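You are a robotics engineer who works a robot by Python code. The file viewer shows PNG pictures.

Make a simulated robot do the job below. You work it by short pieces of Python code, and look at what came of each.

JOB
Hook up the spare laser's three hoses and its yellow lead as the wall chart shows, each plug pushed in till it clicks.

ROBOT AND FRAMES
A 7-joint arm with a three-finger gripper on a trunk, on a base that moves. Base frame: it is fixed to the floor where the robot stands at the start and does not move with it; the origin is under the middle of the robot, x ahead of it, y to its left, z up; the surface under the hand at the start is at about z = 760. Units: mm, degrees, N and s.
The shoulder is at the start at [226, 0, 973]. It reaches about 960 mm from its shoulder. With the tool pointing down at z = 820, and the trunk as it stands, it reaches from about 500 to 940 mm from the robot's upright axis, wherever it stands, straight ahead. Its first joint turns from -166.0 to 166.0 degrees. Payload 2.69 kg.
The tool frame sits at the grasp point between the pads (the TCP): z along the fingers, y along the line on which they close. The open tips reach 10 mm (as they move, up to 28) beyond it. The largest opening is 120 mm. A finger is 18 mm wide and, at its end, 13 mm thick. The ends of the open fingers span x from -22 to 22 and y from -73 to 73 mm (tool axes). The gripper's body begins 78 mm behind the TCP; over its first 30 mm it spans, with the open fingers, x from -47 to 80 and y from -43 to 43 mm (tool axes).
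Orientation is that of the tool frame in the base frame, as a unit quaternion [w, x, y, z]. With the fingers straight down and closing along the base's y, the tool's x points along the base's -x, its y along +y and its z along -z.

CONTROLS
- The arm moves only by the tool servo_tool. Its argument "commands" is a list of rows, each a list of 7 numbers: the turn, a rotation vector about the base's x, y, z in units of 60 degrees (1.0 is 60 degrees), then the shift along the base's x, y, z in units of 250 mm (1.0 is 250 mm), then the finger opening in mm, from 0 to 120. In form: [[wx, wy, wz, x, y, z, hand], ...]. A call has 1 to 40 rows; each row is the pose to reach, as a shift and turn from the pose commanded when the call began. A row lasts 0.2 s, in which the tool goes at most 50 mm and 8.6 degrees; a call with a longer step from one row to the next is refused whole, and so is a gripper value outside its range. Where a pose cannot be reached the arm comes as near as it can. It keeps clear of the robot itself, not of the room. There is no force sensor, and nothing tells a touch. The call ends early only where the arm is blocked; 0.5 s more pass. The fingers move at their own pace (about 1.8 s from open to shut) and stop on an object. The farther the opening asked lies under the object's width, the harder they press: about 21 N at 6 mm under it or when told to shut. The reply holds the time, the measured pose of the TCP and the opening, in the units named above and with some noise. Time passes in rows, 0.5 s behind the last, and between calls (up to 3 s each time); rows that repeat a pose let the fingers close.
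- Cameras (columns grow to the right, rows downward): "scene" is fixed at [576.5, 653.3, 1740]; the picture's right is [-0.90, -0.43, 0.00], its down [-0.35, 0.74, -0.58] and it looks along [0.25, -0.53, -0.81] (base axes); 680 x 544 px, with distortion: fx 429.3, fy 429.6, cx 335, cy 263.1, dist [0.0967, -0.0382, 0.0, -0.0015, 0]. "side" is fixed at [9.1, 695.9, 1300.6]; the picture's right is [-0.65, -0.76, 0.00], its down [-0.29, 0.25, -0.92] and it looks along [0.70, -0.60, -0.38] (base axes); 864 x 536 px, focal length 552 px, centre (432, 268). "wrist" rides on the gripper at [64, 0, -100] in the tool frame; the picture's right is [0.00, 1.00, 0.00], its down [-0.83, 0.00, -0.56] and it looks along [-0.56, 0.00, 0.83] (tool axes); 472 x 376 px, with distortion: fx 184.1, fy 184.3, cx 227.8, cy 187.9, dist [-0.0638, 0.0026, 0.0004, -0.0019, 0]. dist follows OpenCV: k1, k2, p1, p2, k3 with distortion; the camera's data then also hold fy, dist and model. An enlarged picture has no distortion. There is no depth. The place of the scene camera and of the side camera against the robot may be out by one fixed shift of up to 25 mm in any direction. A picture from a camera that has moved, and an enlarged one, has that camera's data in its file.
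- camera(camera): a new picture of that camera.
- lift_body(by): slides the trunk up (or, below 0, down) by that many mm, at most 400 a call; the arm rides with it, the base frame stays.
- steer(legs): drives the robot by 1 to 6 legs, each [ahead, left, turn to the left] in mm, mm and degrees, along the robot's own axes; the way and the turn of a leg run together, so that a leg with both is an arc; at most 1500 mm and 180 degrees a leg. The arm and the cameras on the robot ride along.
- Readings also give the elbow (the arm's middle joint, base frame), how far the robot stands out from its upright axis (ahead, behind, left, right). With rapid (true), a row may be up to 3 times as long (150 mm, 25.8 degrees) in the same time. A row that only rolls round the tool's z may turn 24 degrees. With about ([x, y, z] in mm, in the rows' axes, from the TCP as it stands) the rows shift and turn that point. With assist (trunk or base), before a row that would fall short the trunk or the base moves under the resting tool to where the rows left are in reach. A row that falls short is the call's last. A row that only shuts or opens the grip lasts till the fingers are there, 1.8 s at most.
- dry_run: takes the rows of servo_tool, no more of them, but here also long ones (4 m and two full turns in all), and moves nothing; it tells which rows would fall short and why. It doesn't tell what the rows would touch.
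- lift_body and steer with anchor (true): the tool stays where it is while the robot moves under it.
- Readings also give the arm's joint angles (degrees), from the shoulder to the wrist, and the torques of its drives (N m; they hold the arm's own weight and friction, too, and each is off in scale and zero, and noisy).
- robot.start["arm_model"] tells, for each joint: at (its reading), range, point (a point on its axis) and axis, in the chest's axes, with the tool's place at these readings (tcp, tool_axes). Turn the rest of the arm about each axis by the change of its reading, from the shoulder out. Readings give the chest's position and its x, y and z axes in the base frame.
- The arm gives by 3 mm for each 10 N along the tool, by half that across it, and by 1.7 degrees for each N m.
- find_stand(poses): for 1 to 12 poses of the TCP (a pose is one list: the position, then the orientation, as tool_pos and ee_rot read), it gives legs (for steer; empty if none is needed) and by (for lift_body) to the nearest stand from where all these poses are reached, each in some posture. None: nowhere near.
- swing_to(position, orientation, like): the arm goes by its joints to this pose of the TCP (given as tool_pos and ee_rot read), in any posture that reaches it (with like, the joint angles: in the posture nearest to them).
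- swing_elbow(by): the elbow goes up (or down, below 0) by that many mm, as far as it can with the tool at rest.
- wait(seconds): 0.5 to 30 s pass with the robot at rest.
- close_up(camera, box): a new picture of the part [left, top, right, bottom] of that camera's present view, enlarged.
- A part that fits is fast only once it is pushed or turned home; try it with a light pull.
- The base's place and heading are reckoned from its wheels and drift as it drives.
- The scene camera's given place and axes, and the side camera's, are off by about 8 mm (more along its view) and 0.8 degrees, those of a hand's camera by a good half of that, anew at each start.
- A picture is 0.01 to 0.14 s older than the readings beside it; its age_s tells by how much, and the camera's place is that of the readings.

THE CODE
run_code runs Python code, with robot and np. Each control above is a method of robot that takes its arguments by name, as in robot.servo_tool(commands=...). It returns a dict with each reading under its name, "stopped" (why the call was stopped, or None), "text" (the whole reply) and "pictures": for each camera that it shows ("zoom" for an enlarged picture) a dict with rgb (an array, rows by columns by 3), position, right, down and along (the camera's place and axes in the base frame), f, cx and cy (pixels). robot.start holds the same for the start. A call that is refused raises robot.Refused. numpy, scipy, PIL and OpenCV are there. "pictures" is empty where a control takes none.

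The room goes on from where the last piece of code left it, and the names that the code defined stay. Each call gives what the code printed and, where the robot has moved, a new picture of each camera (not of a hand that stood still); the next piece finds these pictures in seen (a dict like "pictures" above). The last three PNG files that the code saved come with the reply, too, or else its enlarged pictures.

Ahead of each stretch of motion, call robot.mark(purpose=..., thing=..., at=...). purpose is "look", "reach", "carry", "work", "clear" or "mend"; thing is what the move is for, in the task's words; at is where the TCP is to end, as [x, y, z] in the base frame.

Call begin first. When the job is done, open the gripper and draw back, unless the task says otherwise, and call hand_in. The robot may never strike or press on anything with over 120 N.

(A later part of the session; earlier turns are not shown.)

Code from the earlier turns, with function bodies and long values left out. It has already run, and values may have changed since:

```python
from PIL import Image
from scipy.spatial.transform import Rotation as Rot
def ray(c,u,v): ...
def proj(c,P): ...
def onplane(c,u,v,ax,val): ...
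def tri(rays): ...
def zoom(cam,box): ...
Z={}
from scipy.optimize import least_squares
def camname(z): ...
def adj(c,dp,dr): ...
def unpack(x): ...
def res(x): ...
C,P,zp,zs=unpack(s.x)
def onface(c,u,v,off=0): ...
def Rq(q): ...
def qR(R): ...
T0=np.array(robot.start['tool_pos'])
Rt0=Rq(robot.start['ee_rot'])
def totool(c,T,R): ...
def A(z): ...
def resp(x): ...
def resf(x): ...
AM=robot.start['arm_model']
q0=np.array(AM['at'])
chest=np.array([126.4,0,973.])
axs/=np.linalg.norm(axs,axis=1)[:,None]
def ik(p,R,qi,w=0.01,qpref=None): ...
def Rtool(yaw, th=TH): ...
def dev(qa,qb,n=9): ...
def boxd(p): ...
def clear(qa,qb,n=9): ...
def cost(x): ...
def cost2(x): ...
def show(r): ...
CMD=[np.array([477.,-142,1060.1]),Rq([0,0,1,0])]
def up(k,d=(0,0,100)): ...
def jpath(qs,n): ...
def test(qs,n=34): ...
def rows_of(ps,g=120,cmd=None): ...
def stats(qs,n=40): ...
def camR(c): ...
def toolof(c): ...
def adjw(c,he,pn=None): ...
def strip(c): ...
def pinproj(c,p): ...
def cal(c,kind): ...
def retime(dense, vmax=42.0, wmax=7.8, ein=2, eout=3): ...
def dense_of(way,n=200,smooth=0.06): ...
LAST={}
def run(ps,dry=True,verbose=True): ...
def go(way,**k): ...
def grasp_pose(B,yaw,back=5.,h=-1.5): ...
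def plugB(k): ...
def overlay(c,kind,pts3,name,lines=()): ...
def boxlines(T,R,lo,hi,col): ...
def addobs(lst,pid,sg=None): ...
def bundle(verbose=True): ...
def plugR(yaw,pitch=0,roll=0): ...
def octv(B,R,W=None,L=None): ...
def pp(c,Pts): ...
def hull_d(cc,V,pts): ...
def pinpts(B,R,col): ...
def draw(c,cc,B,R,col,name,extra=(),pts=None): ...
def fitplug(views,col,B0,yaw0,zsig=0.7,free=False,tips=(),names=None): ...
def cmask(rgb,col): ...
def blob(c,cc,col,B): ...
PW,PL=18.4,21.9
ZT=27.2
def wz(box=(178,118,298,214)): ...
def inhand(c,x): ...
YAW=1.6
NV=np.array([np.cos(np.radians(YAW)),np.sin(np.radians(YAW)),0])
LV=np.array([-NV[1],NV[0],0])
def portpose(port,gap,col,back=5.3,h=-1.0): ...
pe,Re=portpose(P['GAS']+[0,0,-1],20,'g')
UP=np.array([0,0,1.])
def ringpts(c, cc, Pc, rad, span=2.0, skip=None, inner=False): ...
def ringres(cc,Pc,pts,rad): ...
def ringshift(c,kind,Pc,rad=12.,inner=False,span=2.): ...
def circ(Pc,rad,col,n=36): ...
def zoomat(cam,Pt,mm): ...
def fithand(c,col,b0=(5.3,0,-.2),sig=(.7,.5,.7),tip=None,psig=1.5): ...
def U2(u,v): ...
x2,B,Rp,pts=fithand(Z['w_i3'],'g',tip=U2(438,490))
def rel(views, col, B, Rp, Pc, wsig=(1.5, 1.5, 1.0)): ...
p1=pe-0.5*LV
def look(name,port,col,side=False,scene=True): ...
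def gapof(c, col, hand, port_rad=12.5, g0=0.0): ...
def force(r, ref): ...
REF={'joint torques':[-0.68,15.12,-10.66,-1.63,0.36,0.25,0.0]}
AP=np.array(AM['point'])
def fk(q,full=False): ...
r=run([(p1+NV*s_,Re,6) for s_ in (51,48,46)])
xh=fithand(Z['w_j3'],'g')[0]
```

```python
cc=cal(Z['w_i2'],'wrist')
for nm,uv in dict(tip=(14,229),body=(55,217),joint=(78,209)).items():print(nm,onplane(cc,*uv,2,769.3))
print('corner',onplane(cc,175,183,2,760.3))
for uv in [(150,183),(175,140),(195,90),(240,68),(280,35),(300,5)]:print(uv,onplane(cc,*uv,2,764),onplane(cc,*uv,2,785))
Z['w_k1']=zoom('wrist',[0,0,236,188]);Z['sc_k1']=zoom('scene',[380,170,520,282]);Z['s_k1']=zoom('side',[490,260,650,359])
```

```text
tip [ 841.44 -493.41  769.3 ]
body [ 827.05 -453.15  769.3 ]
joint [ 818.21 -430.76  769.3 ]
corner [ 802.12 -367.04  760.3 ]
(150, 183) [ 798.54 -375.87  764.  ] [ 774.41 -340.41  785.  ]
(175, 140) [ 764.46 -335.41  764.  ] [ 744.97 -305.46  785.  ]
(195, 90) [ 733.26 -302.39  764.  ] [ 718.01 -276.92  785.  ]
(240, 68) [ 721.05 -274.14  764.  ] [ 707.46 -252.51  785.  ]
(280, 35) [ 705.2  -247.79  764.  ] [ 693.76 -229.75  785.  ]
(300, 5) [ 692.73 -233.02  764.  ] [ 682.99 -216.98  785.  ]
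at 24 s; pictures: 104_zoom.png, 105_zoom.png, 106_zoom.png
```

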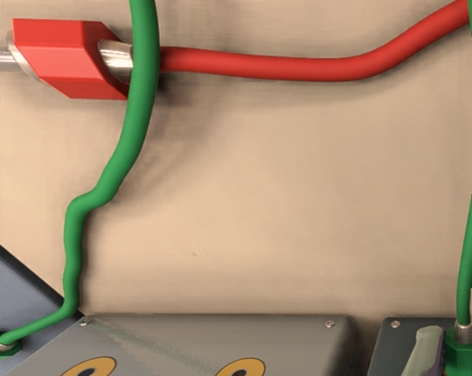

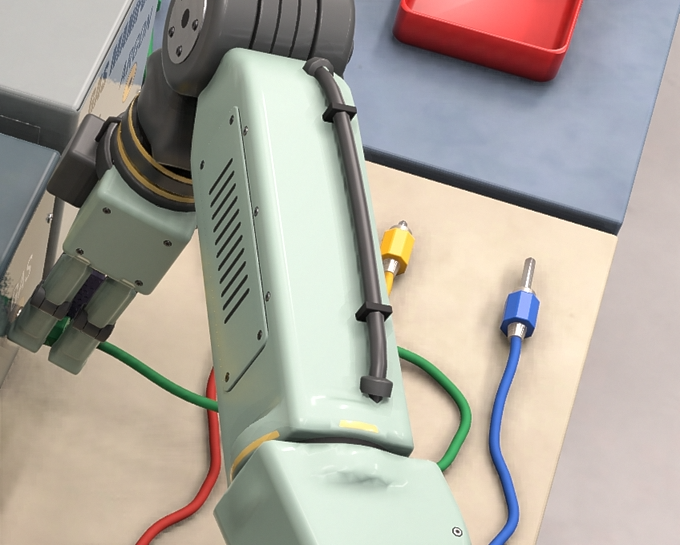

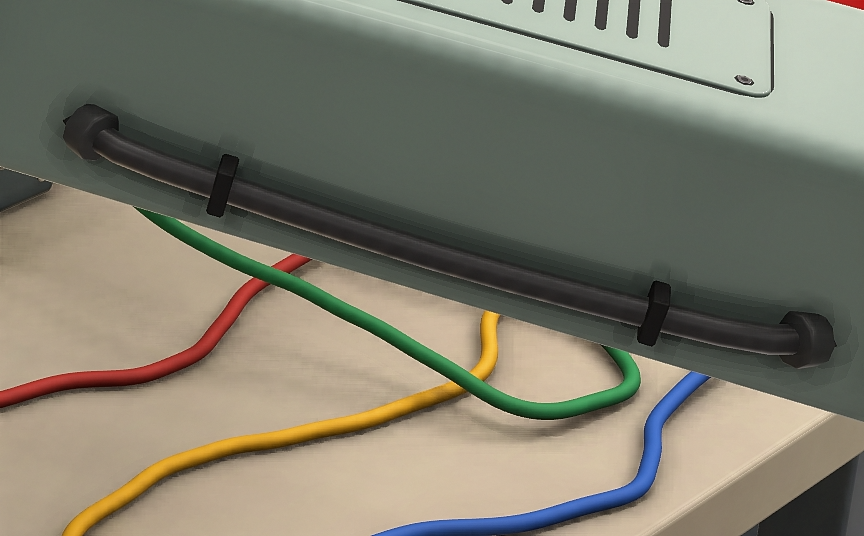

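```python
seat=p1+NV*50.6
PORTCMD={'GAS':seat.copy()}
robot.mark(purpose='clear',thing='green plug in the GAS port',at=(seat+[-25,0,45]).round(0).tolist())
r=run([(seat-NV*1.5,Re,6),(seat-NV*1.0,Re,32)],verbose=False)
pg,Rg=grasp_pose([827,-453,769.3],-70)
robot.mark(purpose='reach',thing="green hose's free plug",at=pg.round(0).tolist())
r=go([(seat+[-16,0,28],Re,32),(np.array([705,-200,905.]),Rtool(-18),34),(np.array([725,-370,900.]),Rtool(-55),34),(pg+[-28,0,80],Rg,34)])
```

```text
None t 27.9 pos [794.4, -442.7, 875.0] rot [0.103, 0.57, 0.812, -0.076] open 33.9 
 q [10.2, 98.1, 81.5, 49.3, -93.6, -87.3, 9.7] elbow [569.7, -98.3, 1028.5] chest [125.4, -1.0, 972.5] base [1.4, -1.3, -0.1] 
 tq [-0.43, 24.03, -8.27, 0.18, -0.04, 0.54, 0.0]
 err [-0.5 -1.   0.9] [ 0.17  0.43 -0.18]
at 28 s; pictures: scene, wrist, side
```

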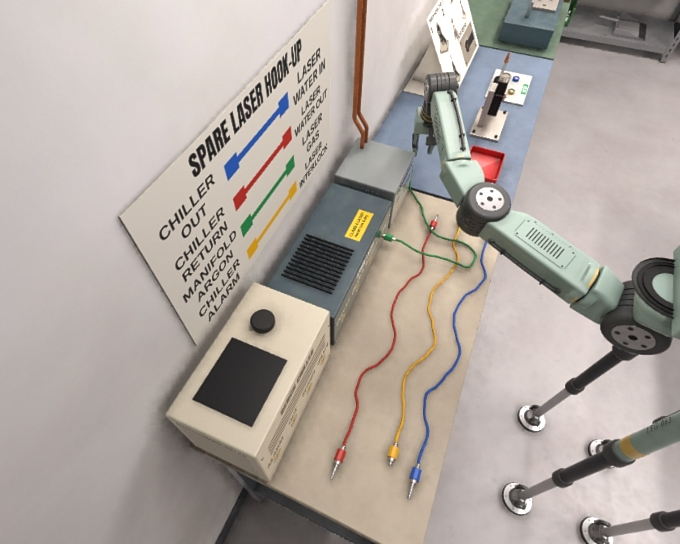

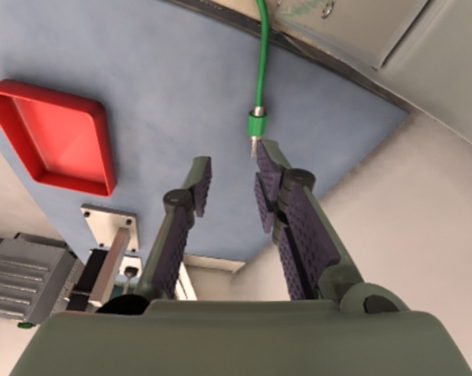

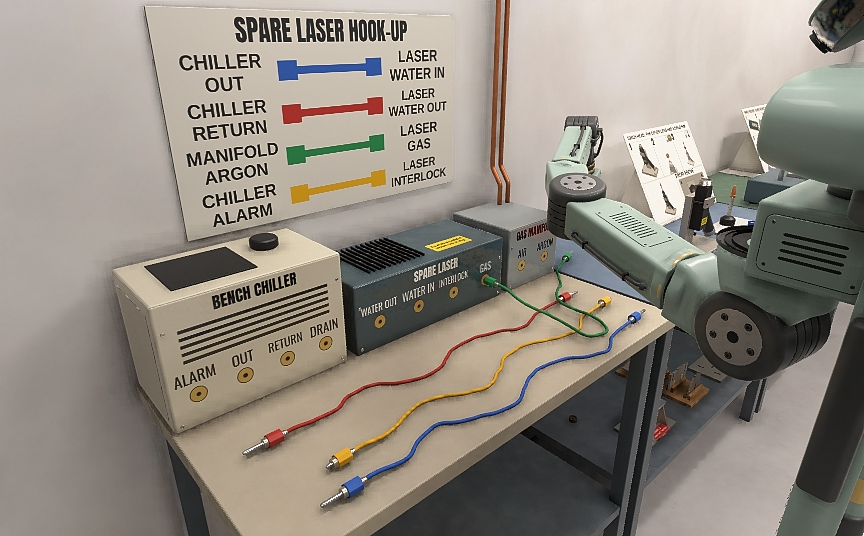

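```python
Z['w_l1']=zoom('wrist',[212,90,302,162]);Z['s_l1']=zoomat('side',np.array([827,-440,775.]),200);Z['sc_l1']=zoom('scene',[350,100,470,196])
B0=onplane(cal(seen['wrist'],'wrist'),257,125,2,769.3);print(B0)
x,c_=fitplug([(Z['w_l1'],'wrist')],'g',B0,-70,zsig=10);print(x,c_)
x,c_=fitplug([(Z['w_l1'],'wrist'),(Z['s_l1'],'side')],'g',B0,-70,zsig=10);print(x,c_)
draw(Z['sc_l1'],None,None,None,'g','f2.png')
```

```text
[ 823.83 -447.45  769.3 ]
[ 823.2  -446.48  767.75  -70.32    0.02   -0.24   18.4    21.9 ] 0.5235783105153275
[ 822.68 -445.71  769.31  -70.15    0.03    0.33   18.4    21.9 ] 1.6469606921665003
at 28 s; pictures: f0.png, f1.png, f2.png
```

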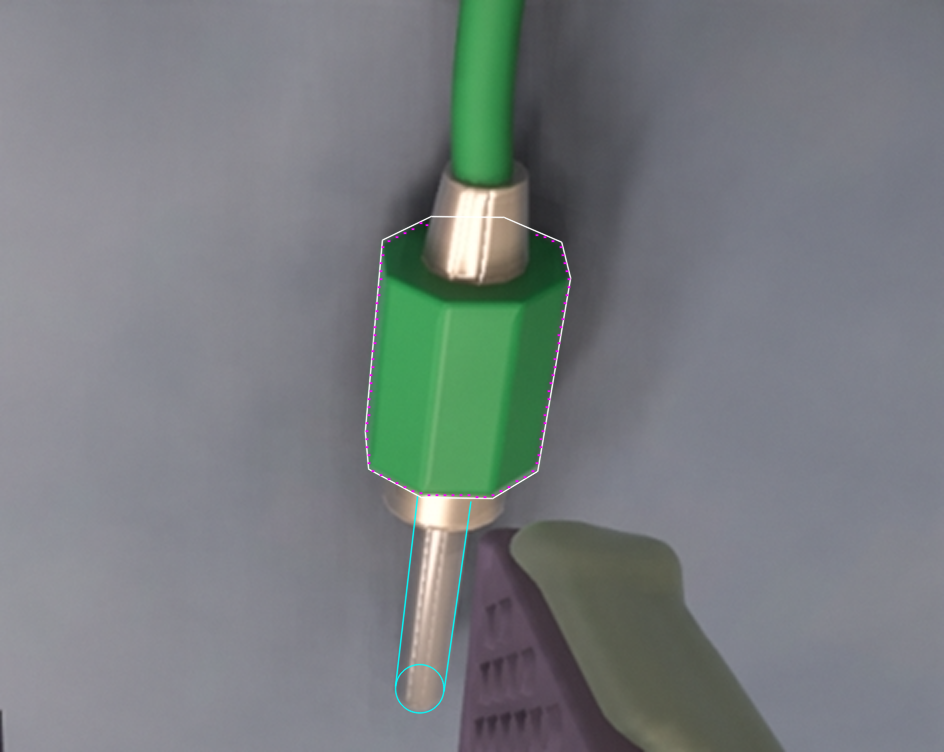

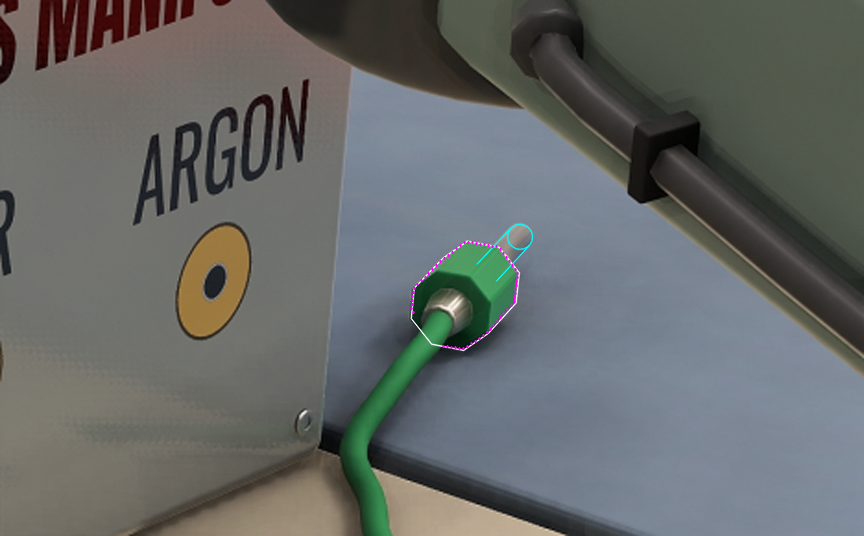

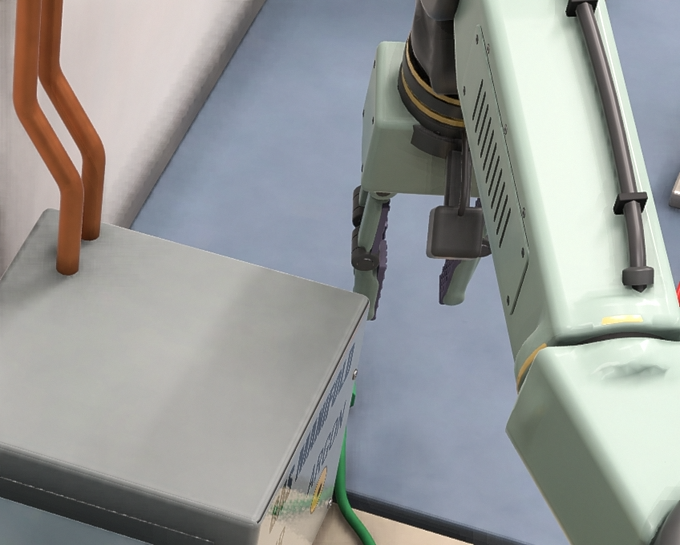

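```python
sc_=cal(Z['sc_l1'],'scene');sd=cal(Z['s_l1'],'side');w_=cal(seen['wrist'],'wrist')
print('bottom corner',onplane(sd,319,450,2,760.3),tri([ray(sd,319,450),ray(w_,272,27)]))
print('top corner',onplane(sc_,368,297,0,795.5),onplane(sc_,368,297,2,905),onplane(sc_,255,527,2,905),onplane(sc_,48,209,2,905))
print('side base',onplane(w_,300,47,2,760.3),onplane(w_,400,99,2,760.3))
T,R=toolof(seen['wrist'])
hb=Rot.from_euler('y',-33.7,degrees=True).as_matrix()
def housing(T,R):
    return boxlines(T+R@np.array([64,0,-100.]),R@hb,(-14,-14,-27),(14,14,0),(255,255,0))+boxlines(T,R,(-27,-43,-135),(27,43,-78),(0,255,255))
overlay(Z['sc_l1'],'scene',[],'o1.png',housing(T,R));overlay(Z['s_grip'],'side',[],'o2.png',housing(T0,Rt0))
Bg=np.array([823.0,-446.2,768.8]);pg,Rg=grasp_pose(Bg,-70.2,5.2,-1.3)
lv=Rg[:,1]
for off in(0,15,22,26):
    Ls=housing(pg-lv*off,Rg);Q=np.array([a+(b-a)*t for a,b,_ in Ls for t in np.linspace(0,1,12)])
    d=np.maximum(0,np.maximum(np.array([794.5,-362,700])-Q,Q-np.array([980,-180,908])));print(off,np.linalg.norm(d,axis=1).min())
```

```text
bottom corner [ 799.6  -362.95  760.3 ] (array([ 800.77, -366.66,  758.57]), [1.2528910758670195, 1.2528910758671201])
top corner [ 795.5  -348.44  916.44] [ 798.33 -362.28  905.  ] [ 793.11 -182.85  905.  ] [ 973.73 -356.15  905.  ]
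side base [ 828.55 -370.75  760.3 ] [ 954.26 -366.66  760.3 ]
0 0.0
15 3.1647529610413585
22 9.87667226254529
26 11.556353186014219
at 28 s; pictures: o1.png, o2.png
```

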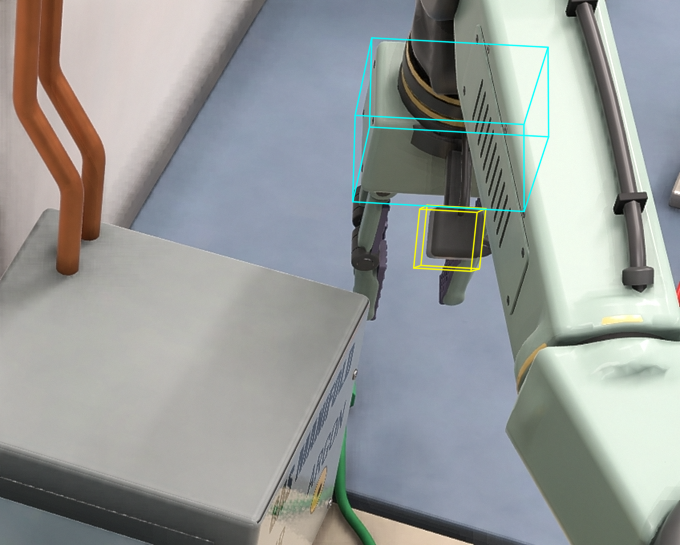

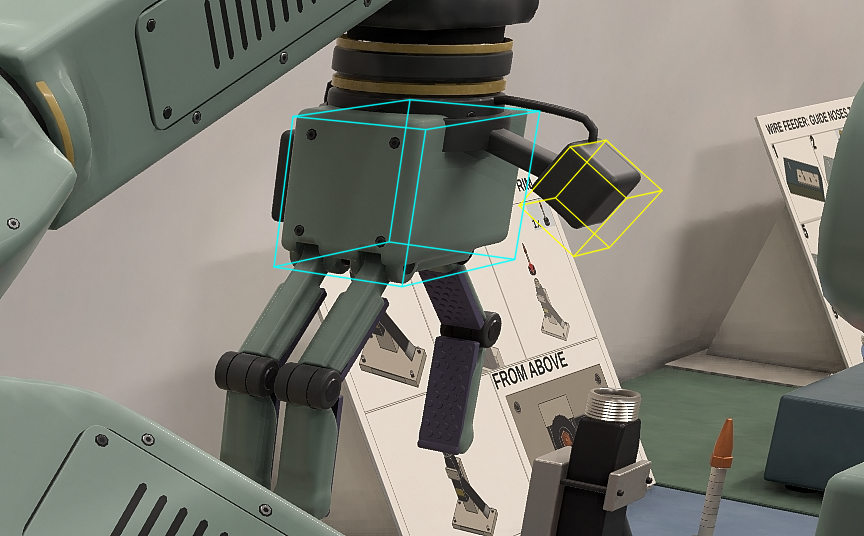

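```python
pg3=pg-lv*17
r=go([(pg3+[-2,-1,38],Rg,58),(pg3,Rg,60)],vmax=22)
Z['w_m1']=zoom('wrist',[195,130,305,218])
x,c_=fitplug([(Z['w_m1'],'wrist')],'g',Bg,-70,zsig=10);print(x,c_,inhand(Z['w_m1'],x))
Z['sc_m1']=zoom('scene',[370,110,470,190]);draw(Z['sc_m1'],None,None,None,'g','f1.png')
```

```text
None t 29.9 pos [802.5, -439.9, 794.3] rot [0.107, 0.569, 0.812, -0.076] open 60.1 
 q [8.4, 92.2, 84.6, 52.2, -91.0, -80.8, 9.5] elbow [575.2, -86.0, 985.9] chest [126.2, -0.2, 969.8] base [1.4, -1.3, -0.1] 
 tq [0.02, 24.48, -8.62, -0.04, -0.1, 0.41, 0.07]
 err [-0.4  0.5  0.5] [-0.11  0.06  0.15]
[ 822.33 -447.43  767.68  -70.72   -0.01   -0.04   18.4    21.9 ] 2.017483596125295 (array([ 6.23, 16.95,  0.18]), np.float64(-0.5822585947451678), np.float64(-0.04699371522424077))
at 30 s; pictures: scene, wrist, side, f0.png, f1.png
```

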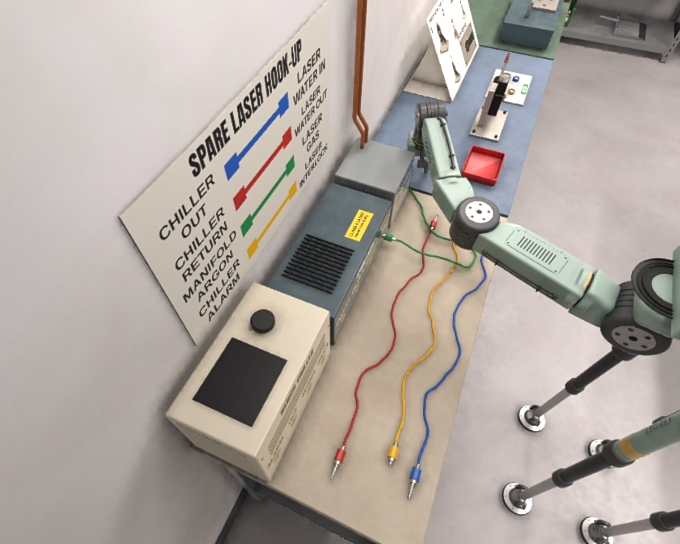

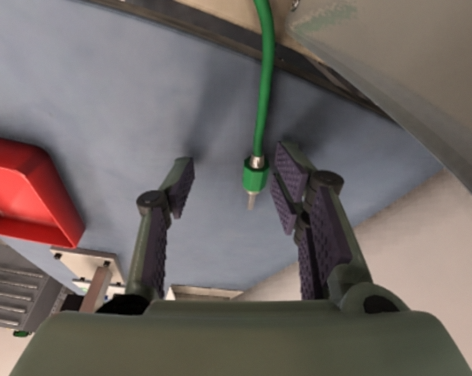

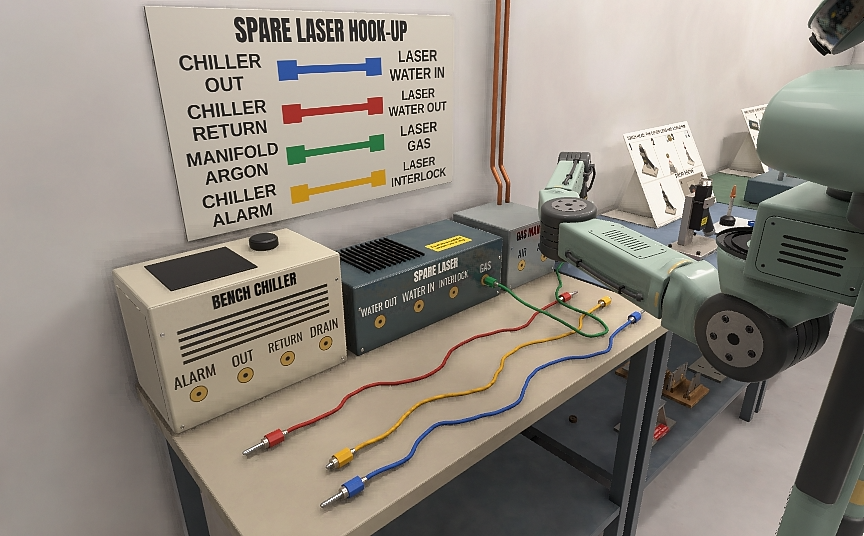

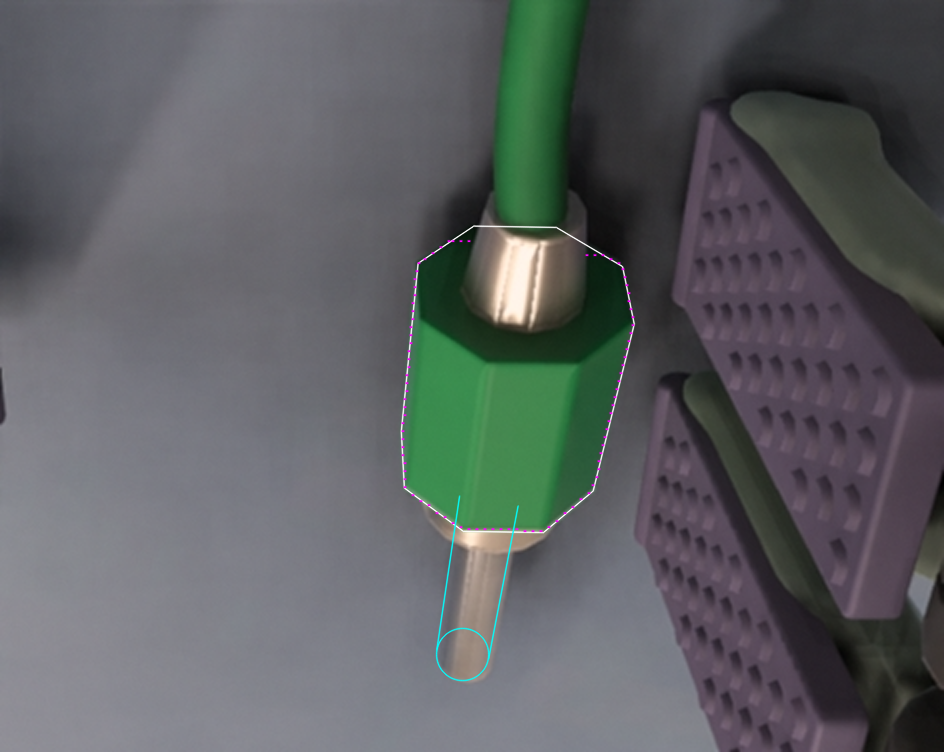

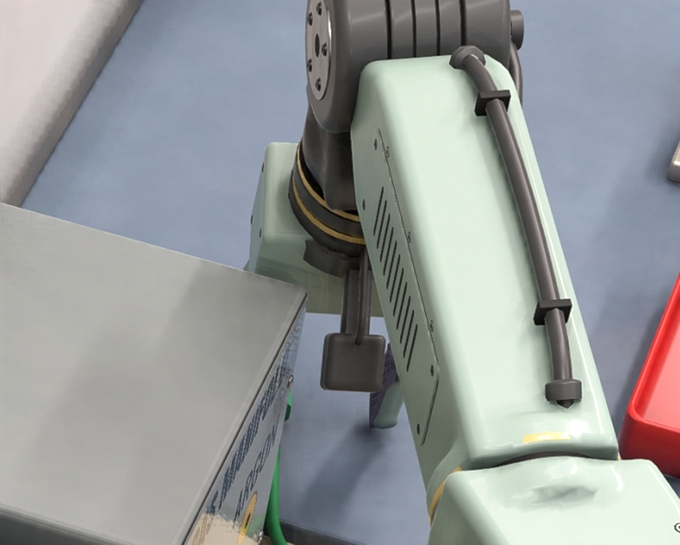

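```python
ah=np.array([np.cos(np.radians(-70.2)),np.sin(np.radians(-70.2)),0]);pg4=pg3+ah*0.8
r=run([(pg4,Rg,g_) for g_ in (50,40,30,20)]+[(pg4,Rg,6)])
def held(name,col,tip=None,**k):
    Z[name]=wz((186,148,286,228));x,B,Rp,pts_=fithand(Z[name],col,tip=tip,**k);print(x)
    draw(Z[name],cal(Z[name],'wrist'),B,Rp,col,'o1.png',pts=pts_[::4]);return x,B,Rp
held('w_m2','g')
```

```text
None t 32.1 pos [802.9, -440.7, 794.4] rot [0.106, 0.57, 0.811, -0.075] open 18.6 
 q [8.7, 92.2, 84.6, 51.8, -91.0, -80.9, 9.7] elbow [576.2, -89.1, 987.4] chest [126.2, -0.2, 969.8] base [1.4, -1.3, -0.1] 
 tq [0.34, 24.4, -8.34, -0.07, -0.1, 0.45, -0.01]
 err [-0.2  0.5  0.6] [ 0.05  0.07 -0.01]
[ 6.69  0.16  1.66 -0.85 -2.14  3.16]
at 32 s; pictures: scene, wrist, side, o1.png
```

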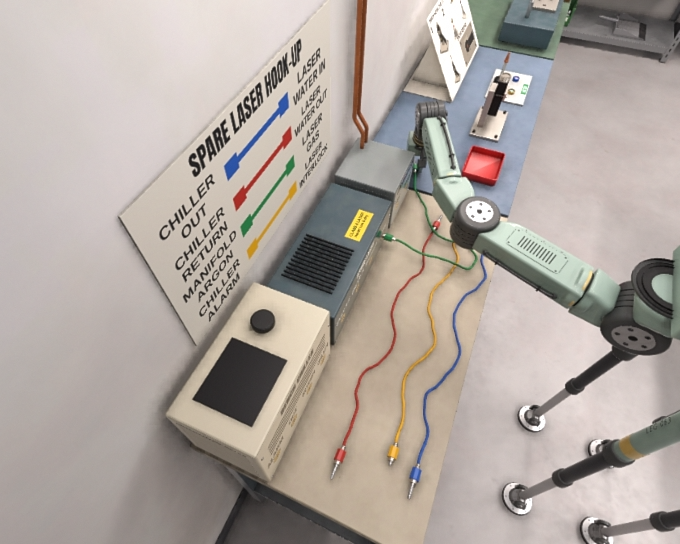

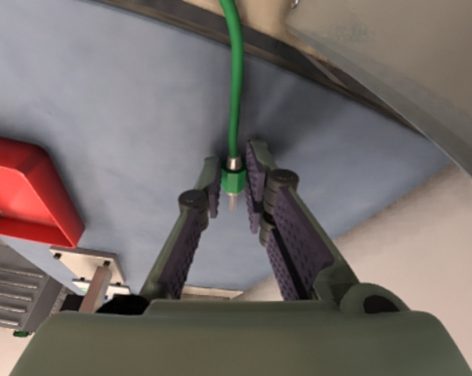

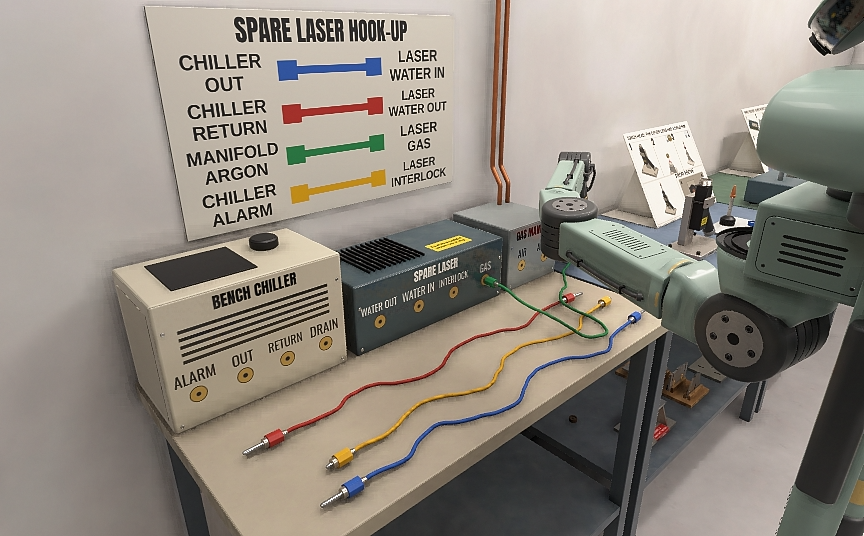

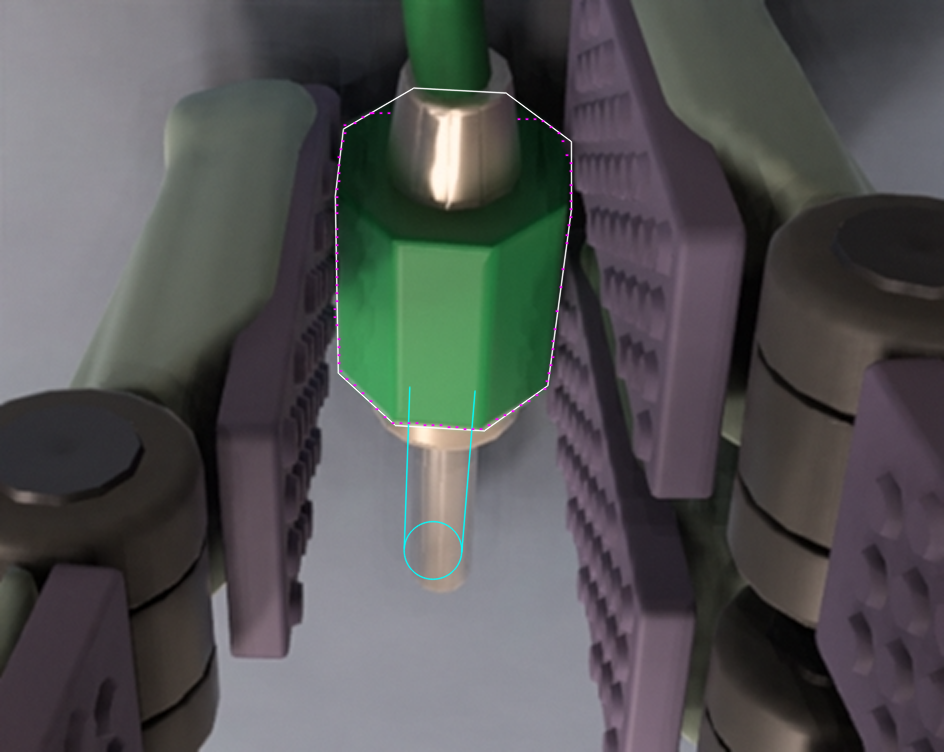

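```python
PA=P['ARGON']+[0.5,-2.0,-0.7]
pe,Re=portpose(PA,18,'g',back=7.2,h=-1.2)
robot.mark(purpose='carry',thing="green hose's plug to the manifold's ARGON port",at=(pe+NV*48).round(0).tolist())
r=go([(pg4+[-12,-4,50],Rg,6),(np.array([765,-425,940.]),Rtool(-55,8),6),(np.array([705,-350,990.]),Rtool(-15,0),6),(np.array([700,-322,950.]),Rtool(-1,5),6)],vmax=34)
```

```text
None t 35.6 pos [698.7, -321.4, 948.9] rot [0.043, 0.008, 0.999, 0.0] open 18.6 
 q [-7.7, 109.4, 80.7, 80.7, -103.1, -100.7, -74.6] elbow [565.4, 9.3, 1099.7] chest [126.5, -0.4, 973.4] base [1.4, -1.3, -0.1] 
 tq [0.16, 18.85, -10.02, -2.71, 0.03, 0.06, 0.1]
 err [-1.3  0.6 -1.1] [0.04 0.07 0.08]
at 36 s; pictures: scene, wrist, side
```

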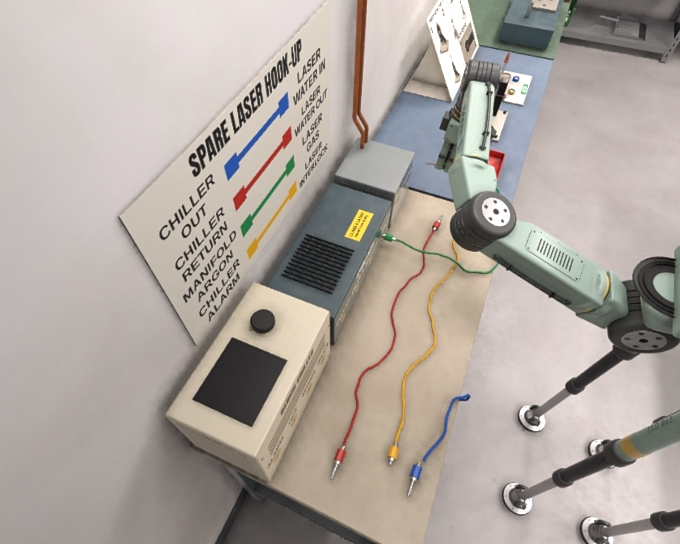

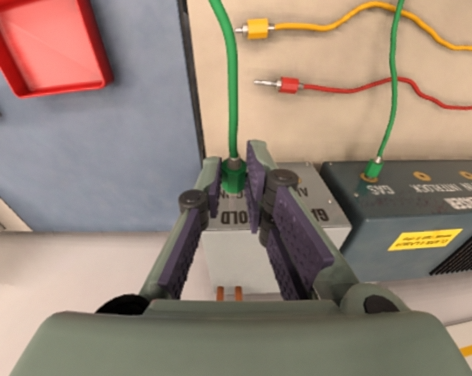

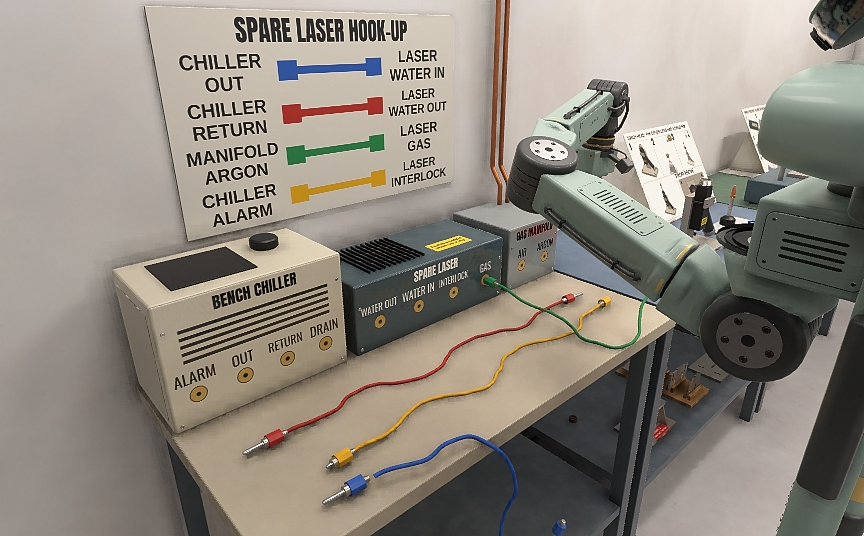

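```python
r=robot.camera(camera='side');print(r['text']);Image.fromarray(r['pictures']['side']['rgb']).save('o1.png')
r=robot.camera(camera='scene');Image.fromarray(r['pictures']['scene']['rgb']).save('o2.png')
Z['s_n1']=zoom('side',[300,380,620,535]);Image.fromarray(Z['s_n1']['rgb']).save('o3.png')
```

```text
taken
at 37 s; pictures: o1.png, o2.png, o3.png
```

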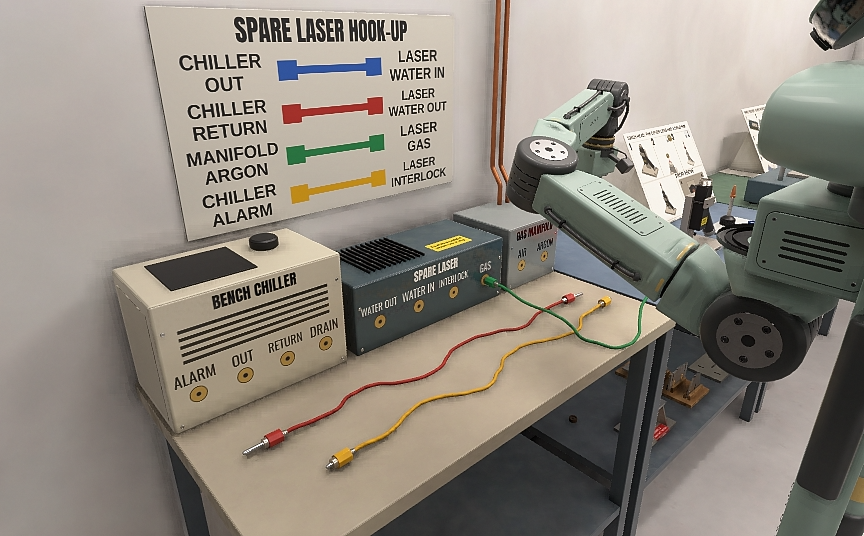

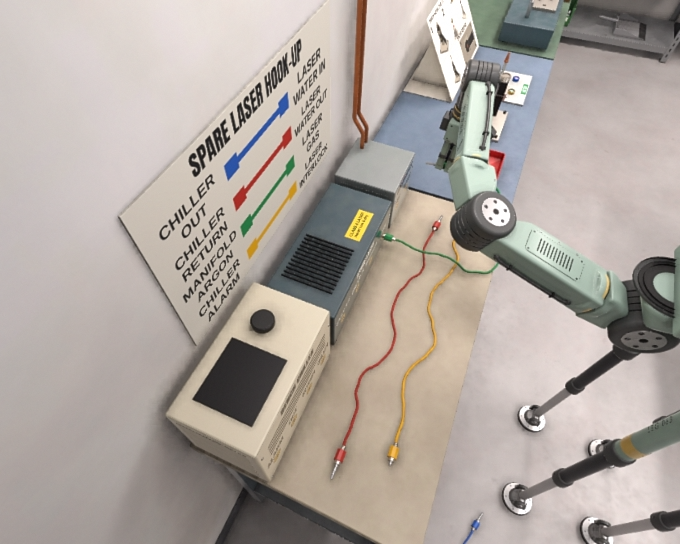

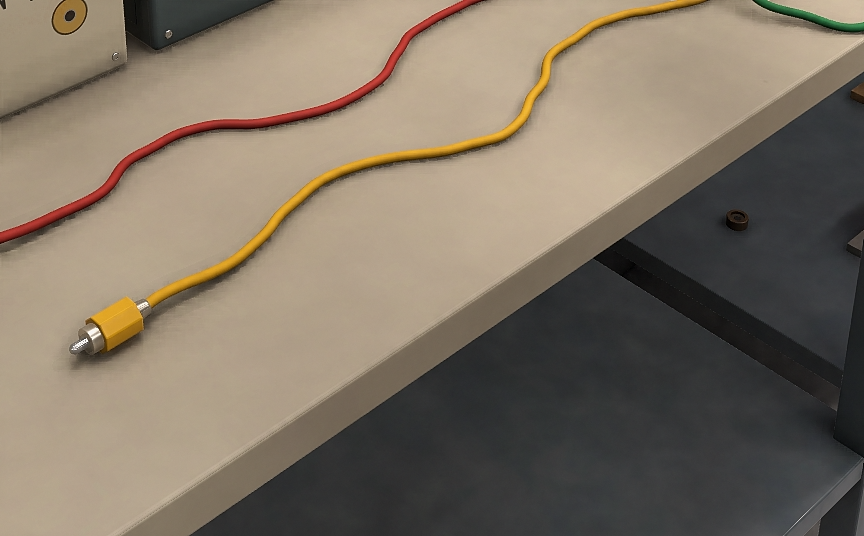

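```python
print('blue on floor',onplane(cal(r['pictures']['scene'],'scene'),477,522,2,9))
r=go([(pe+[-8,-2,35],Rtool(1,12),6),(pe,Re,6)],vmax=28)
xh,B,Rp=held('w_n2','g',b0=(7.2,0,1))
Z['sc_n2']=zoomat('scene',PA-NV*22,120);draw(Z['sc_n2'],cal(Z['sc_n2'],'scene'),B,Rp,'g','o2.png',extra=circ(PA,12.5,(255,0,0)))
Z['s_n2']=zoomat('side',PA-NV*22,160);draw(Z['s_n2'],cal(Z['s_n2'],'side'),B,Rp,'g','o3.png',extra=circ(PA,12.5,(255,0,0)))
```

```text
blue on floor [217.12 277.     9.  ]
None t 38.4 pos [716.6, -316.6, 840.0] rot [0.13, -0.012, 0.991, 0.003] open 18.6 
 q [-11.3, 104.0, 89.1, 93.9, -89.3, -88.5, -84.4] elbow [572.3, 34.5, 1058.8] chest [126.6, -0.1, 971.7] base [1.4, -1.3, -0.1] 
 tq [-0.18, 17.91, -10.5, -2.34, 0.42, 0.1, 0.12]
 err [1.4 0.1 0.2] [ 0.16  0.06 -0.19]
[ 7.2   0.15  1.36 -0.46 -1.94  3.29]
at 38 s; pictures: scene, wrist, side, o1.png, o2.png, o3.png
```

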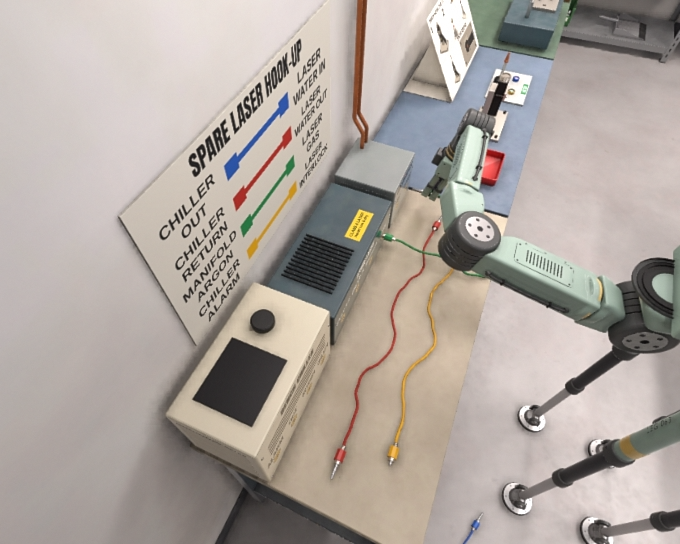

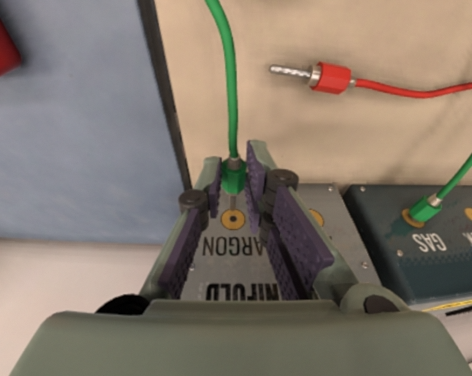

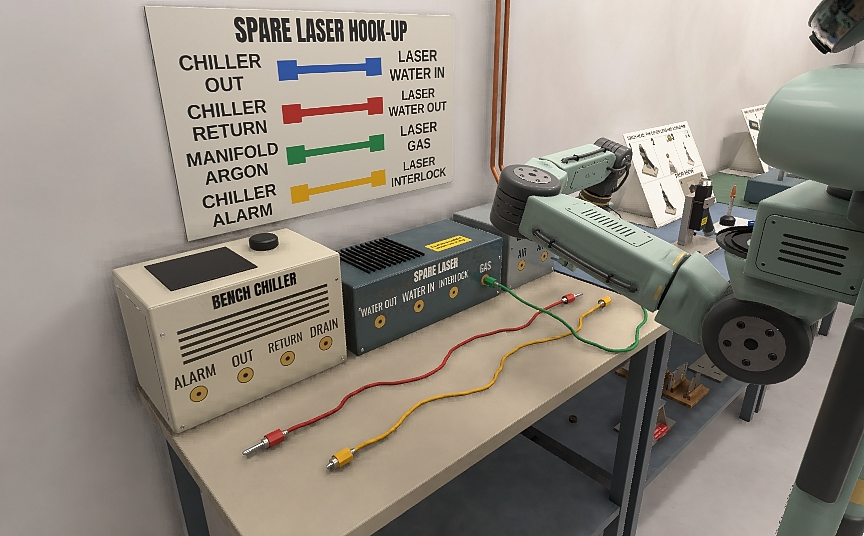

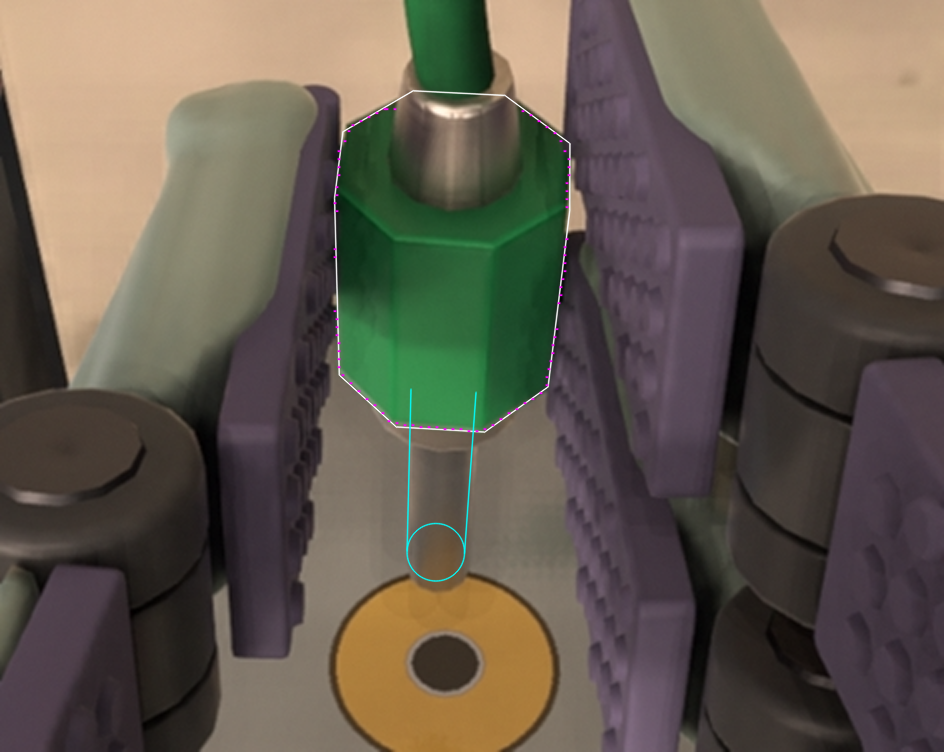

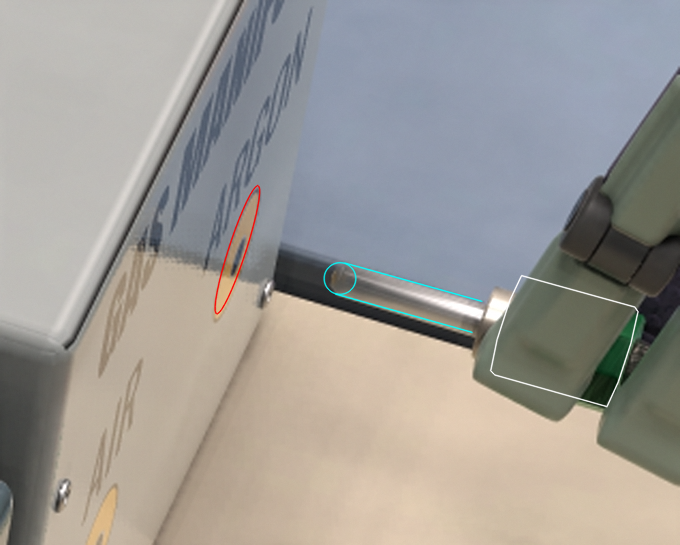

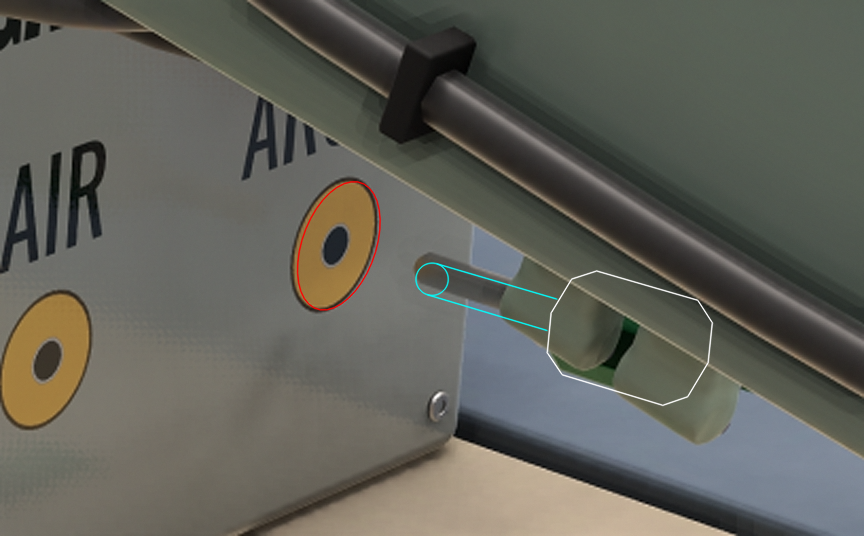

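```python
def align(name,col,port,tip,b0,others=()):
    c=Z[name];x,B,Rp,pts_=fithand(c,col,b0=b0,tip=U2(*tip[:2]));cc=cal(c,'wrist')
    o,d=ray(cc,*U2(*tip[2:]));Pc=o+d*((port-o)@NV)/(d@NV)
    sh=ringshift(c,'wrist',Pc,4.3,True,1.)[0];Pc=Pc+sh[0]*LV+sh[1]*UP;hole=pp(cc,Pc)[0]
    d=pinpts(B,Rp,col)-Pc;print('hand',x,'axis yaw/pitch',np.degrees(np.arctan2(Rp[1,0],Rp[0,0]))-YAW,np.degrees(np.arcsin(Rp[2,0])),'\nport',Pc,'ring r',sh[2],'\nwrist only',np.array([d@NV,d@LV,d[2]]))
    out=rel([(c,'wrist',U2(*tip[:2]),hole)]+list(others),col,B,Rp,Pc);print('all',out)
    return out[0],x
d,xh=align('w_n2','g',PA,(438,561,445,663),(7.2,0,1),[(Z['sc_n2'],'scene',(343,281),(238.5,255)),(Z['s_n2'],'side',(430,268),(335.5,245))])
```

```text
hand [ 7.39  0.18  1.11 -0.23 -0.35  3.53] axis yaw/pitch -0.36912685334386497 -0.4134884388803913 
port [ 794.46 -315.12  814.36] ring r 4.355634768716581 
wrist only [-16.7   -1.18  -0.1 ]
all (array([-17.51,  -1.14,   0.54]), array([-0.29,  0.05,  0.27,  0.52,  0.04, -0.37]), np.float64(1.2100108625822514))
at 38 s; pictures: none, as the robot has not moved
```

```python
def push(d,col,thing,over=4.5,stop=None):
    global p1,seat,REF
    REF={'joint torques':LAST['r']['joint torques']};L_=10 if col=='y' else 30
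    R=CMD[1];p0=CMD[0].copy();p1=p0-d[1]*LV-d[2]*UP;g=-d[0];seat=p1+NV*(g+L_)
    robot.mark(purpose='work',thing=thing,at=seat.round(0).tolist())
    ss=[min(4,g*.3)]
    end=g+L_+over if stop is None else g+stop
    while ss[-1]<end-1e-6:
        s_=ss[-1];step=6 if s_<g-8 else 3.5 if s_<g+4 else 6 if s_<end-12 else 3
        ss.append(min(end,s_+step))
    r=run([(p1+NV*s_,R,6) for s_ in ss]);print('force',force(r,REF));return r
r=push(d*[1,1,.8],'g',"push the green plug into the manifold's ARGON port")
look('n3',PA,'g');print(fithand(Z['w_n3'],'g',b0=(7.2,0,1))[0],gapof(Z['w_n3'],'g',xh))
```

```text
None t 41.1 pos [761.4, -314.9, 840.1] rot [0.124, -0.014, 0.992, 0.003] open 18.6 
 q [-9.3, 102.8, 90.1, 84.1, -89.0, -88.0, -76.6] elbow [577.6, 22.3, 1051.6] chest [125.8, 0.3, 972.9] base [1.4, -1.3, -0.1] 
 tq [-2.14, 22.38, -10.39, -5.3, 3.17, 1.47, 0.16]
 err [-5.8 -0.8  0.7] [0.12 0.75 0.04]
force [11.75 -2.65]
[ 6.95  0.17  1.51 -0.58 -1.78  3.91] (array([ 1.16, -0.03]), 19)
at 41 s; pictures: scene, wrist, side, o1.png, o2.png
```

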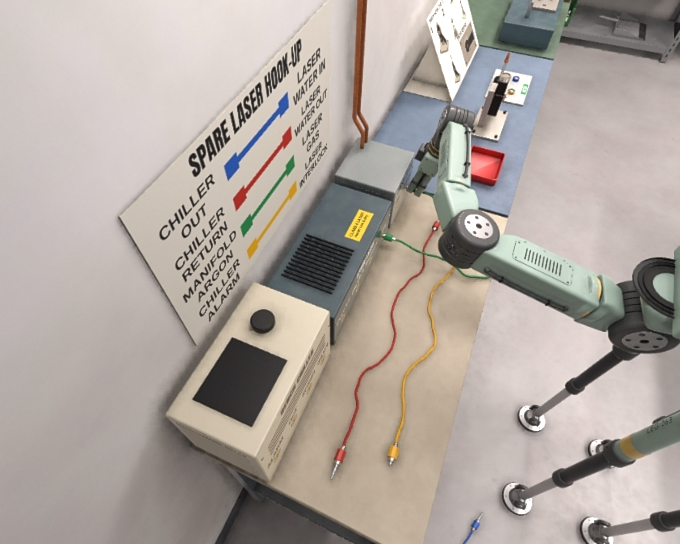

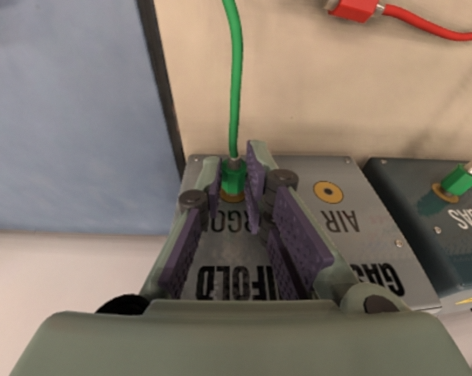

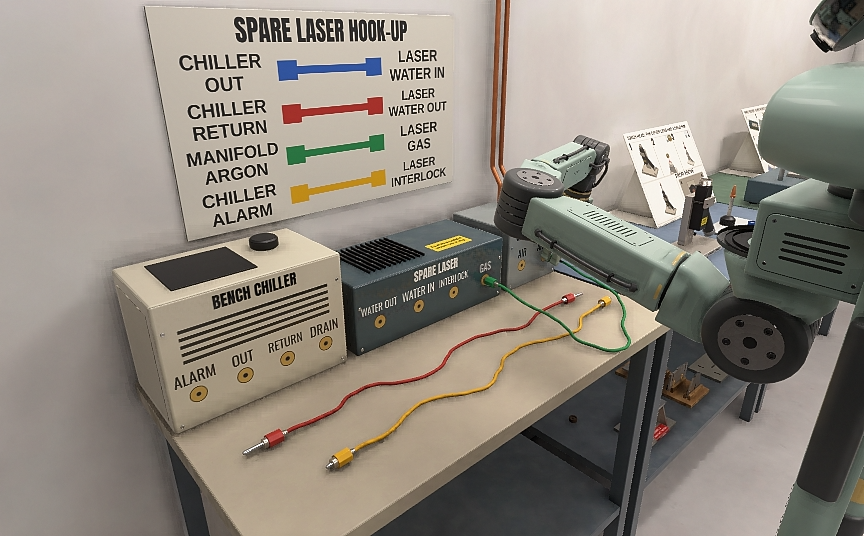

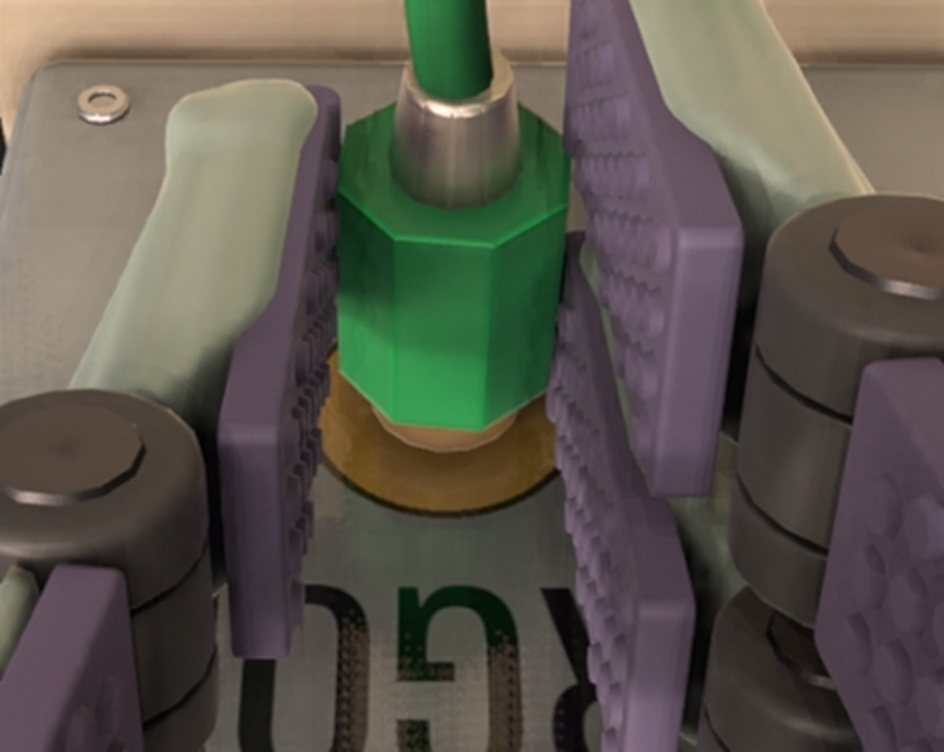

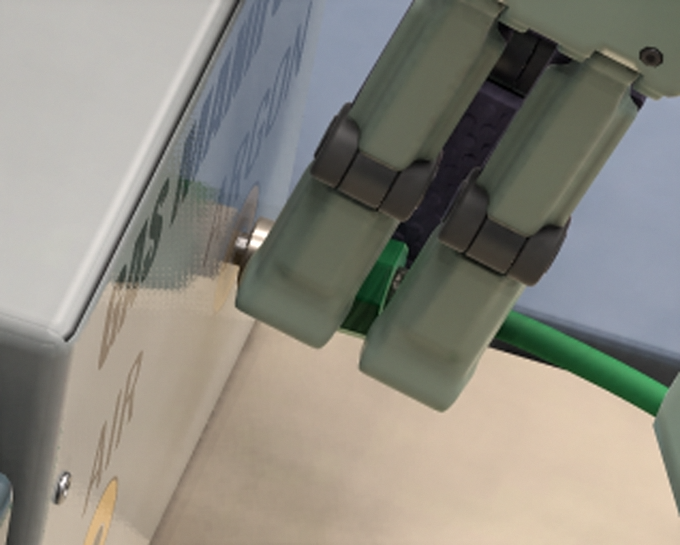

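```python
r=run([(seat+NV*s_,Re,6) for s_ in (6,7.5)]);print(force(r,REF))
look('n4',PA,'g');print(fithand(Z['w_n4'],'g',b0=(7.2,0,1))[0],gapof(Z['w_n4'],'g',xh))
```

```text
None t 41.7 pos [763.2, -313.8, 840.7] rot [0.124, -0.015, 0.992, 0.004] open 18.6 
 q [-9.0, 102.7, 90.2, 83.5, -88.9, -88.1, -76.3] elbow [576.9, 19.5, 1051.0] chest [125.4, 0.4, 973.0] base [1.3, -1.3, -0.1] 
 tq [-2.33, 21.67, -10.05, -6.8, 3.95, 2.17, 0.27]
 err [-7.   0.2  1.3] [0.22 0.75 0.16]
[15.39 -4.47]
[ 6.98  0.18  1.48 -0.56 -1.38  3.74] (array([-0.73, -0.  ]), 19)
at 42 s; pictures: scene, wrist, side, o1.png, o2.png
```

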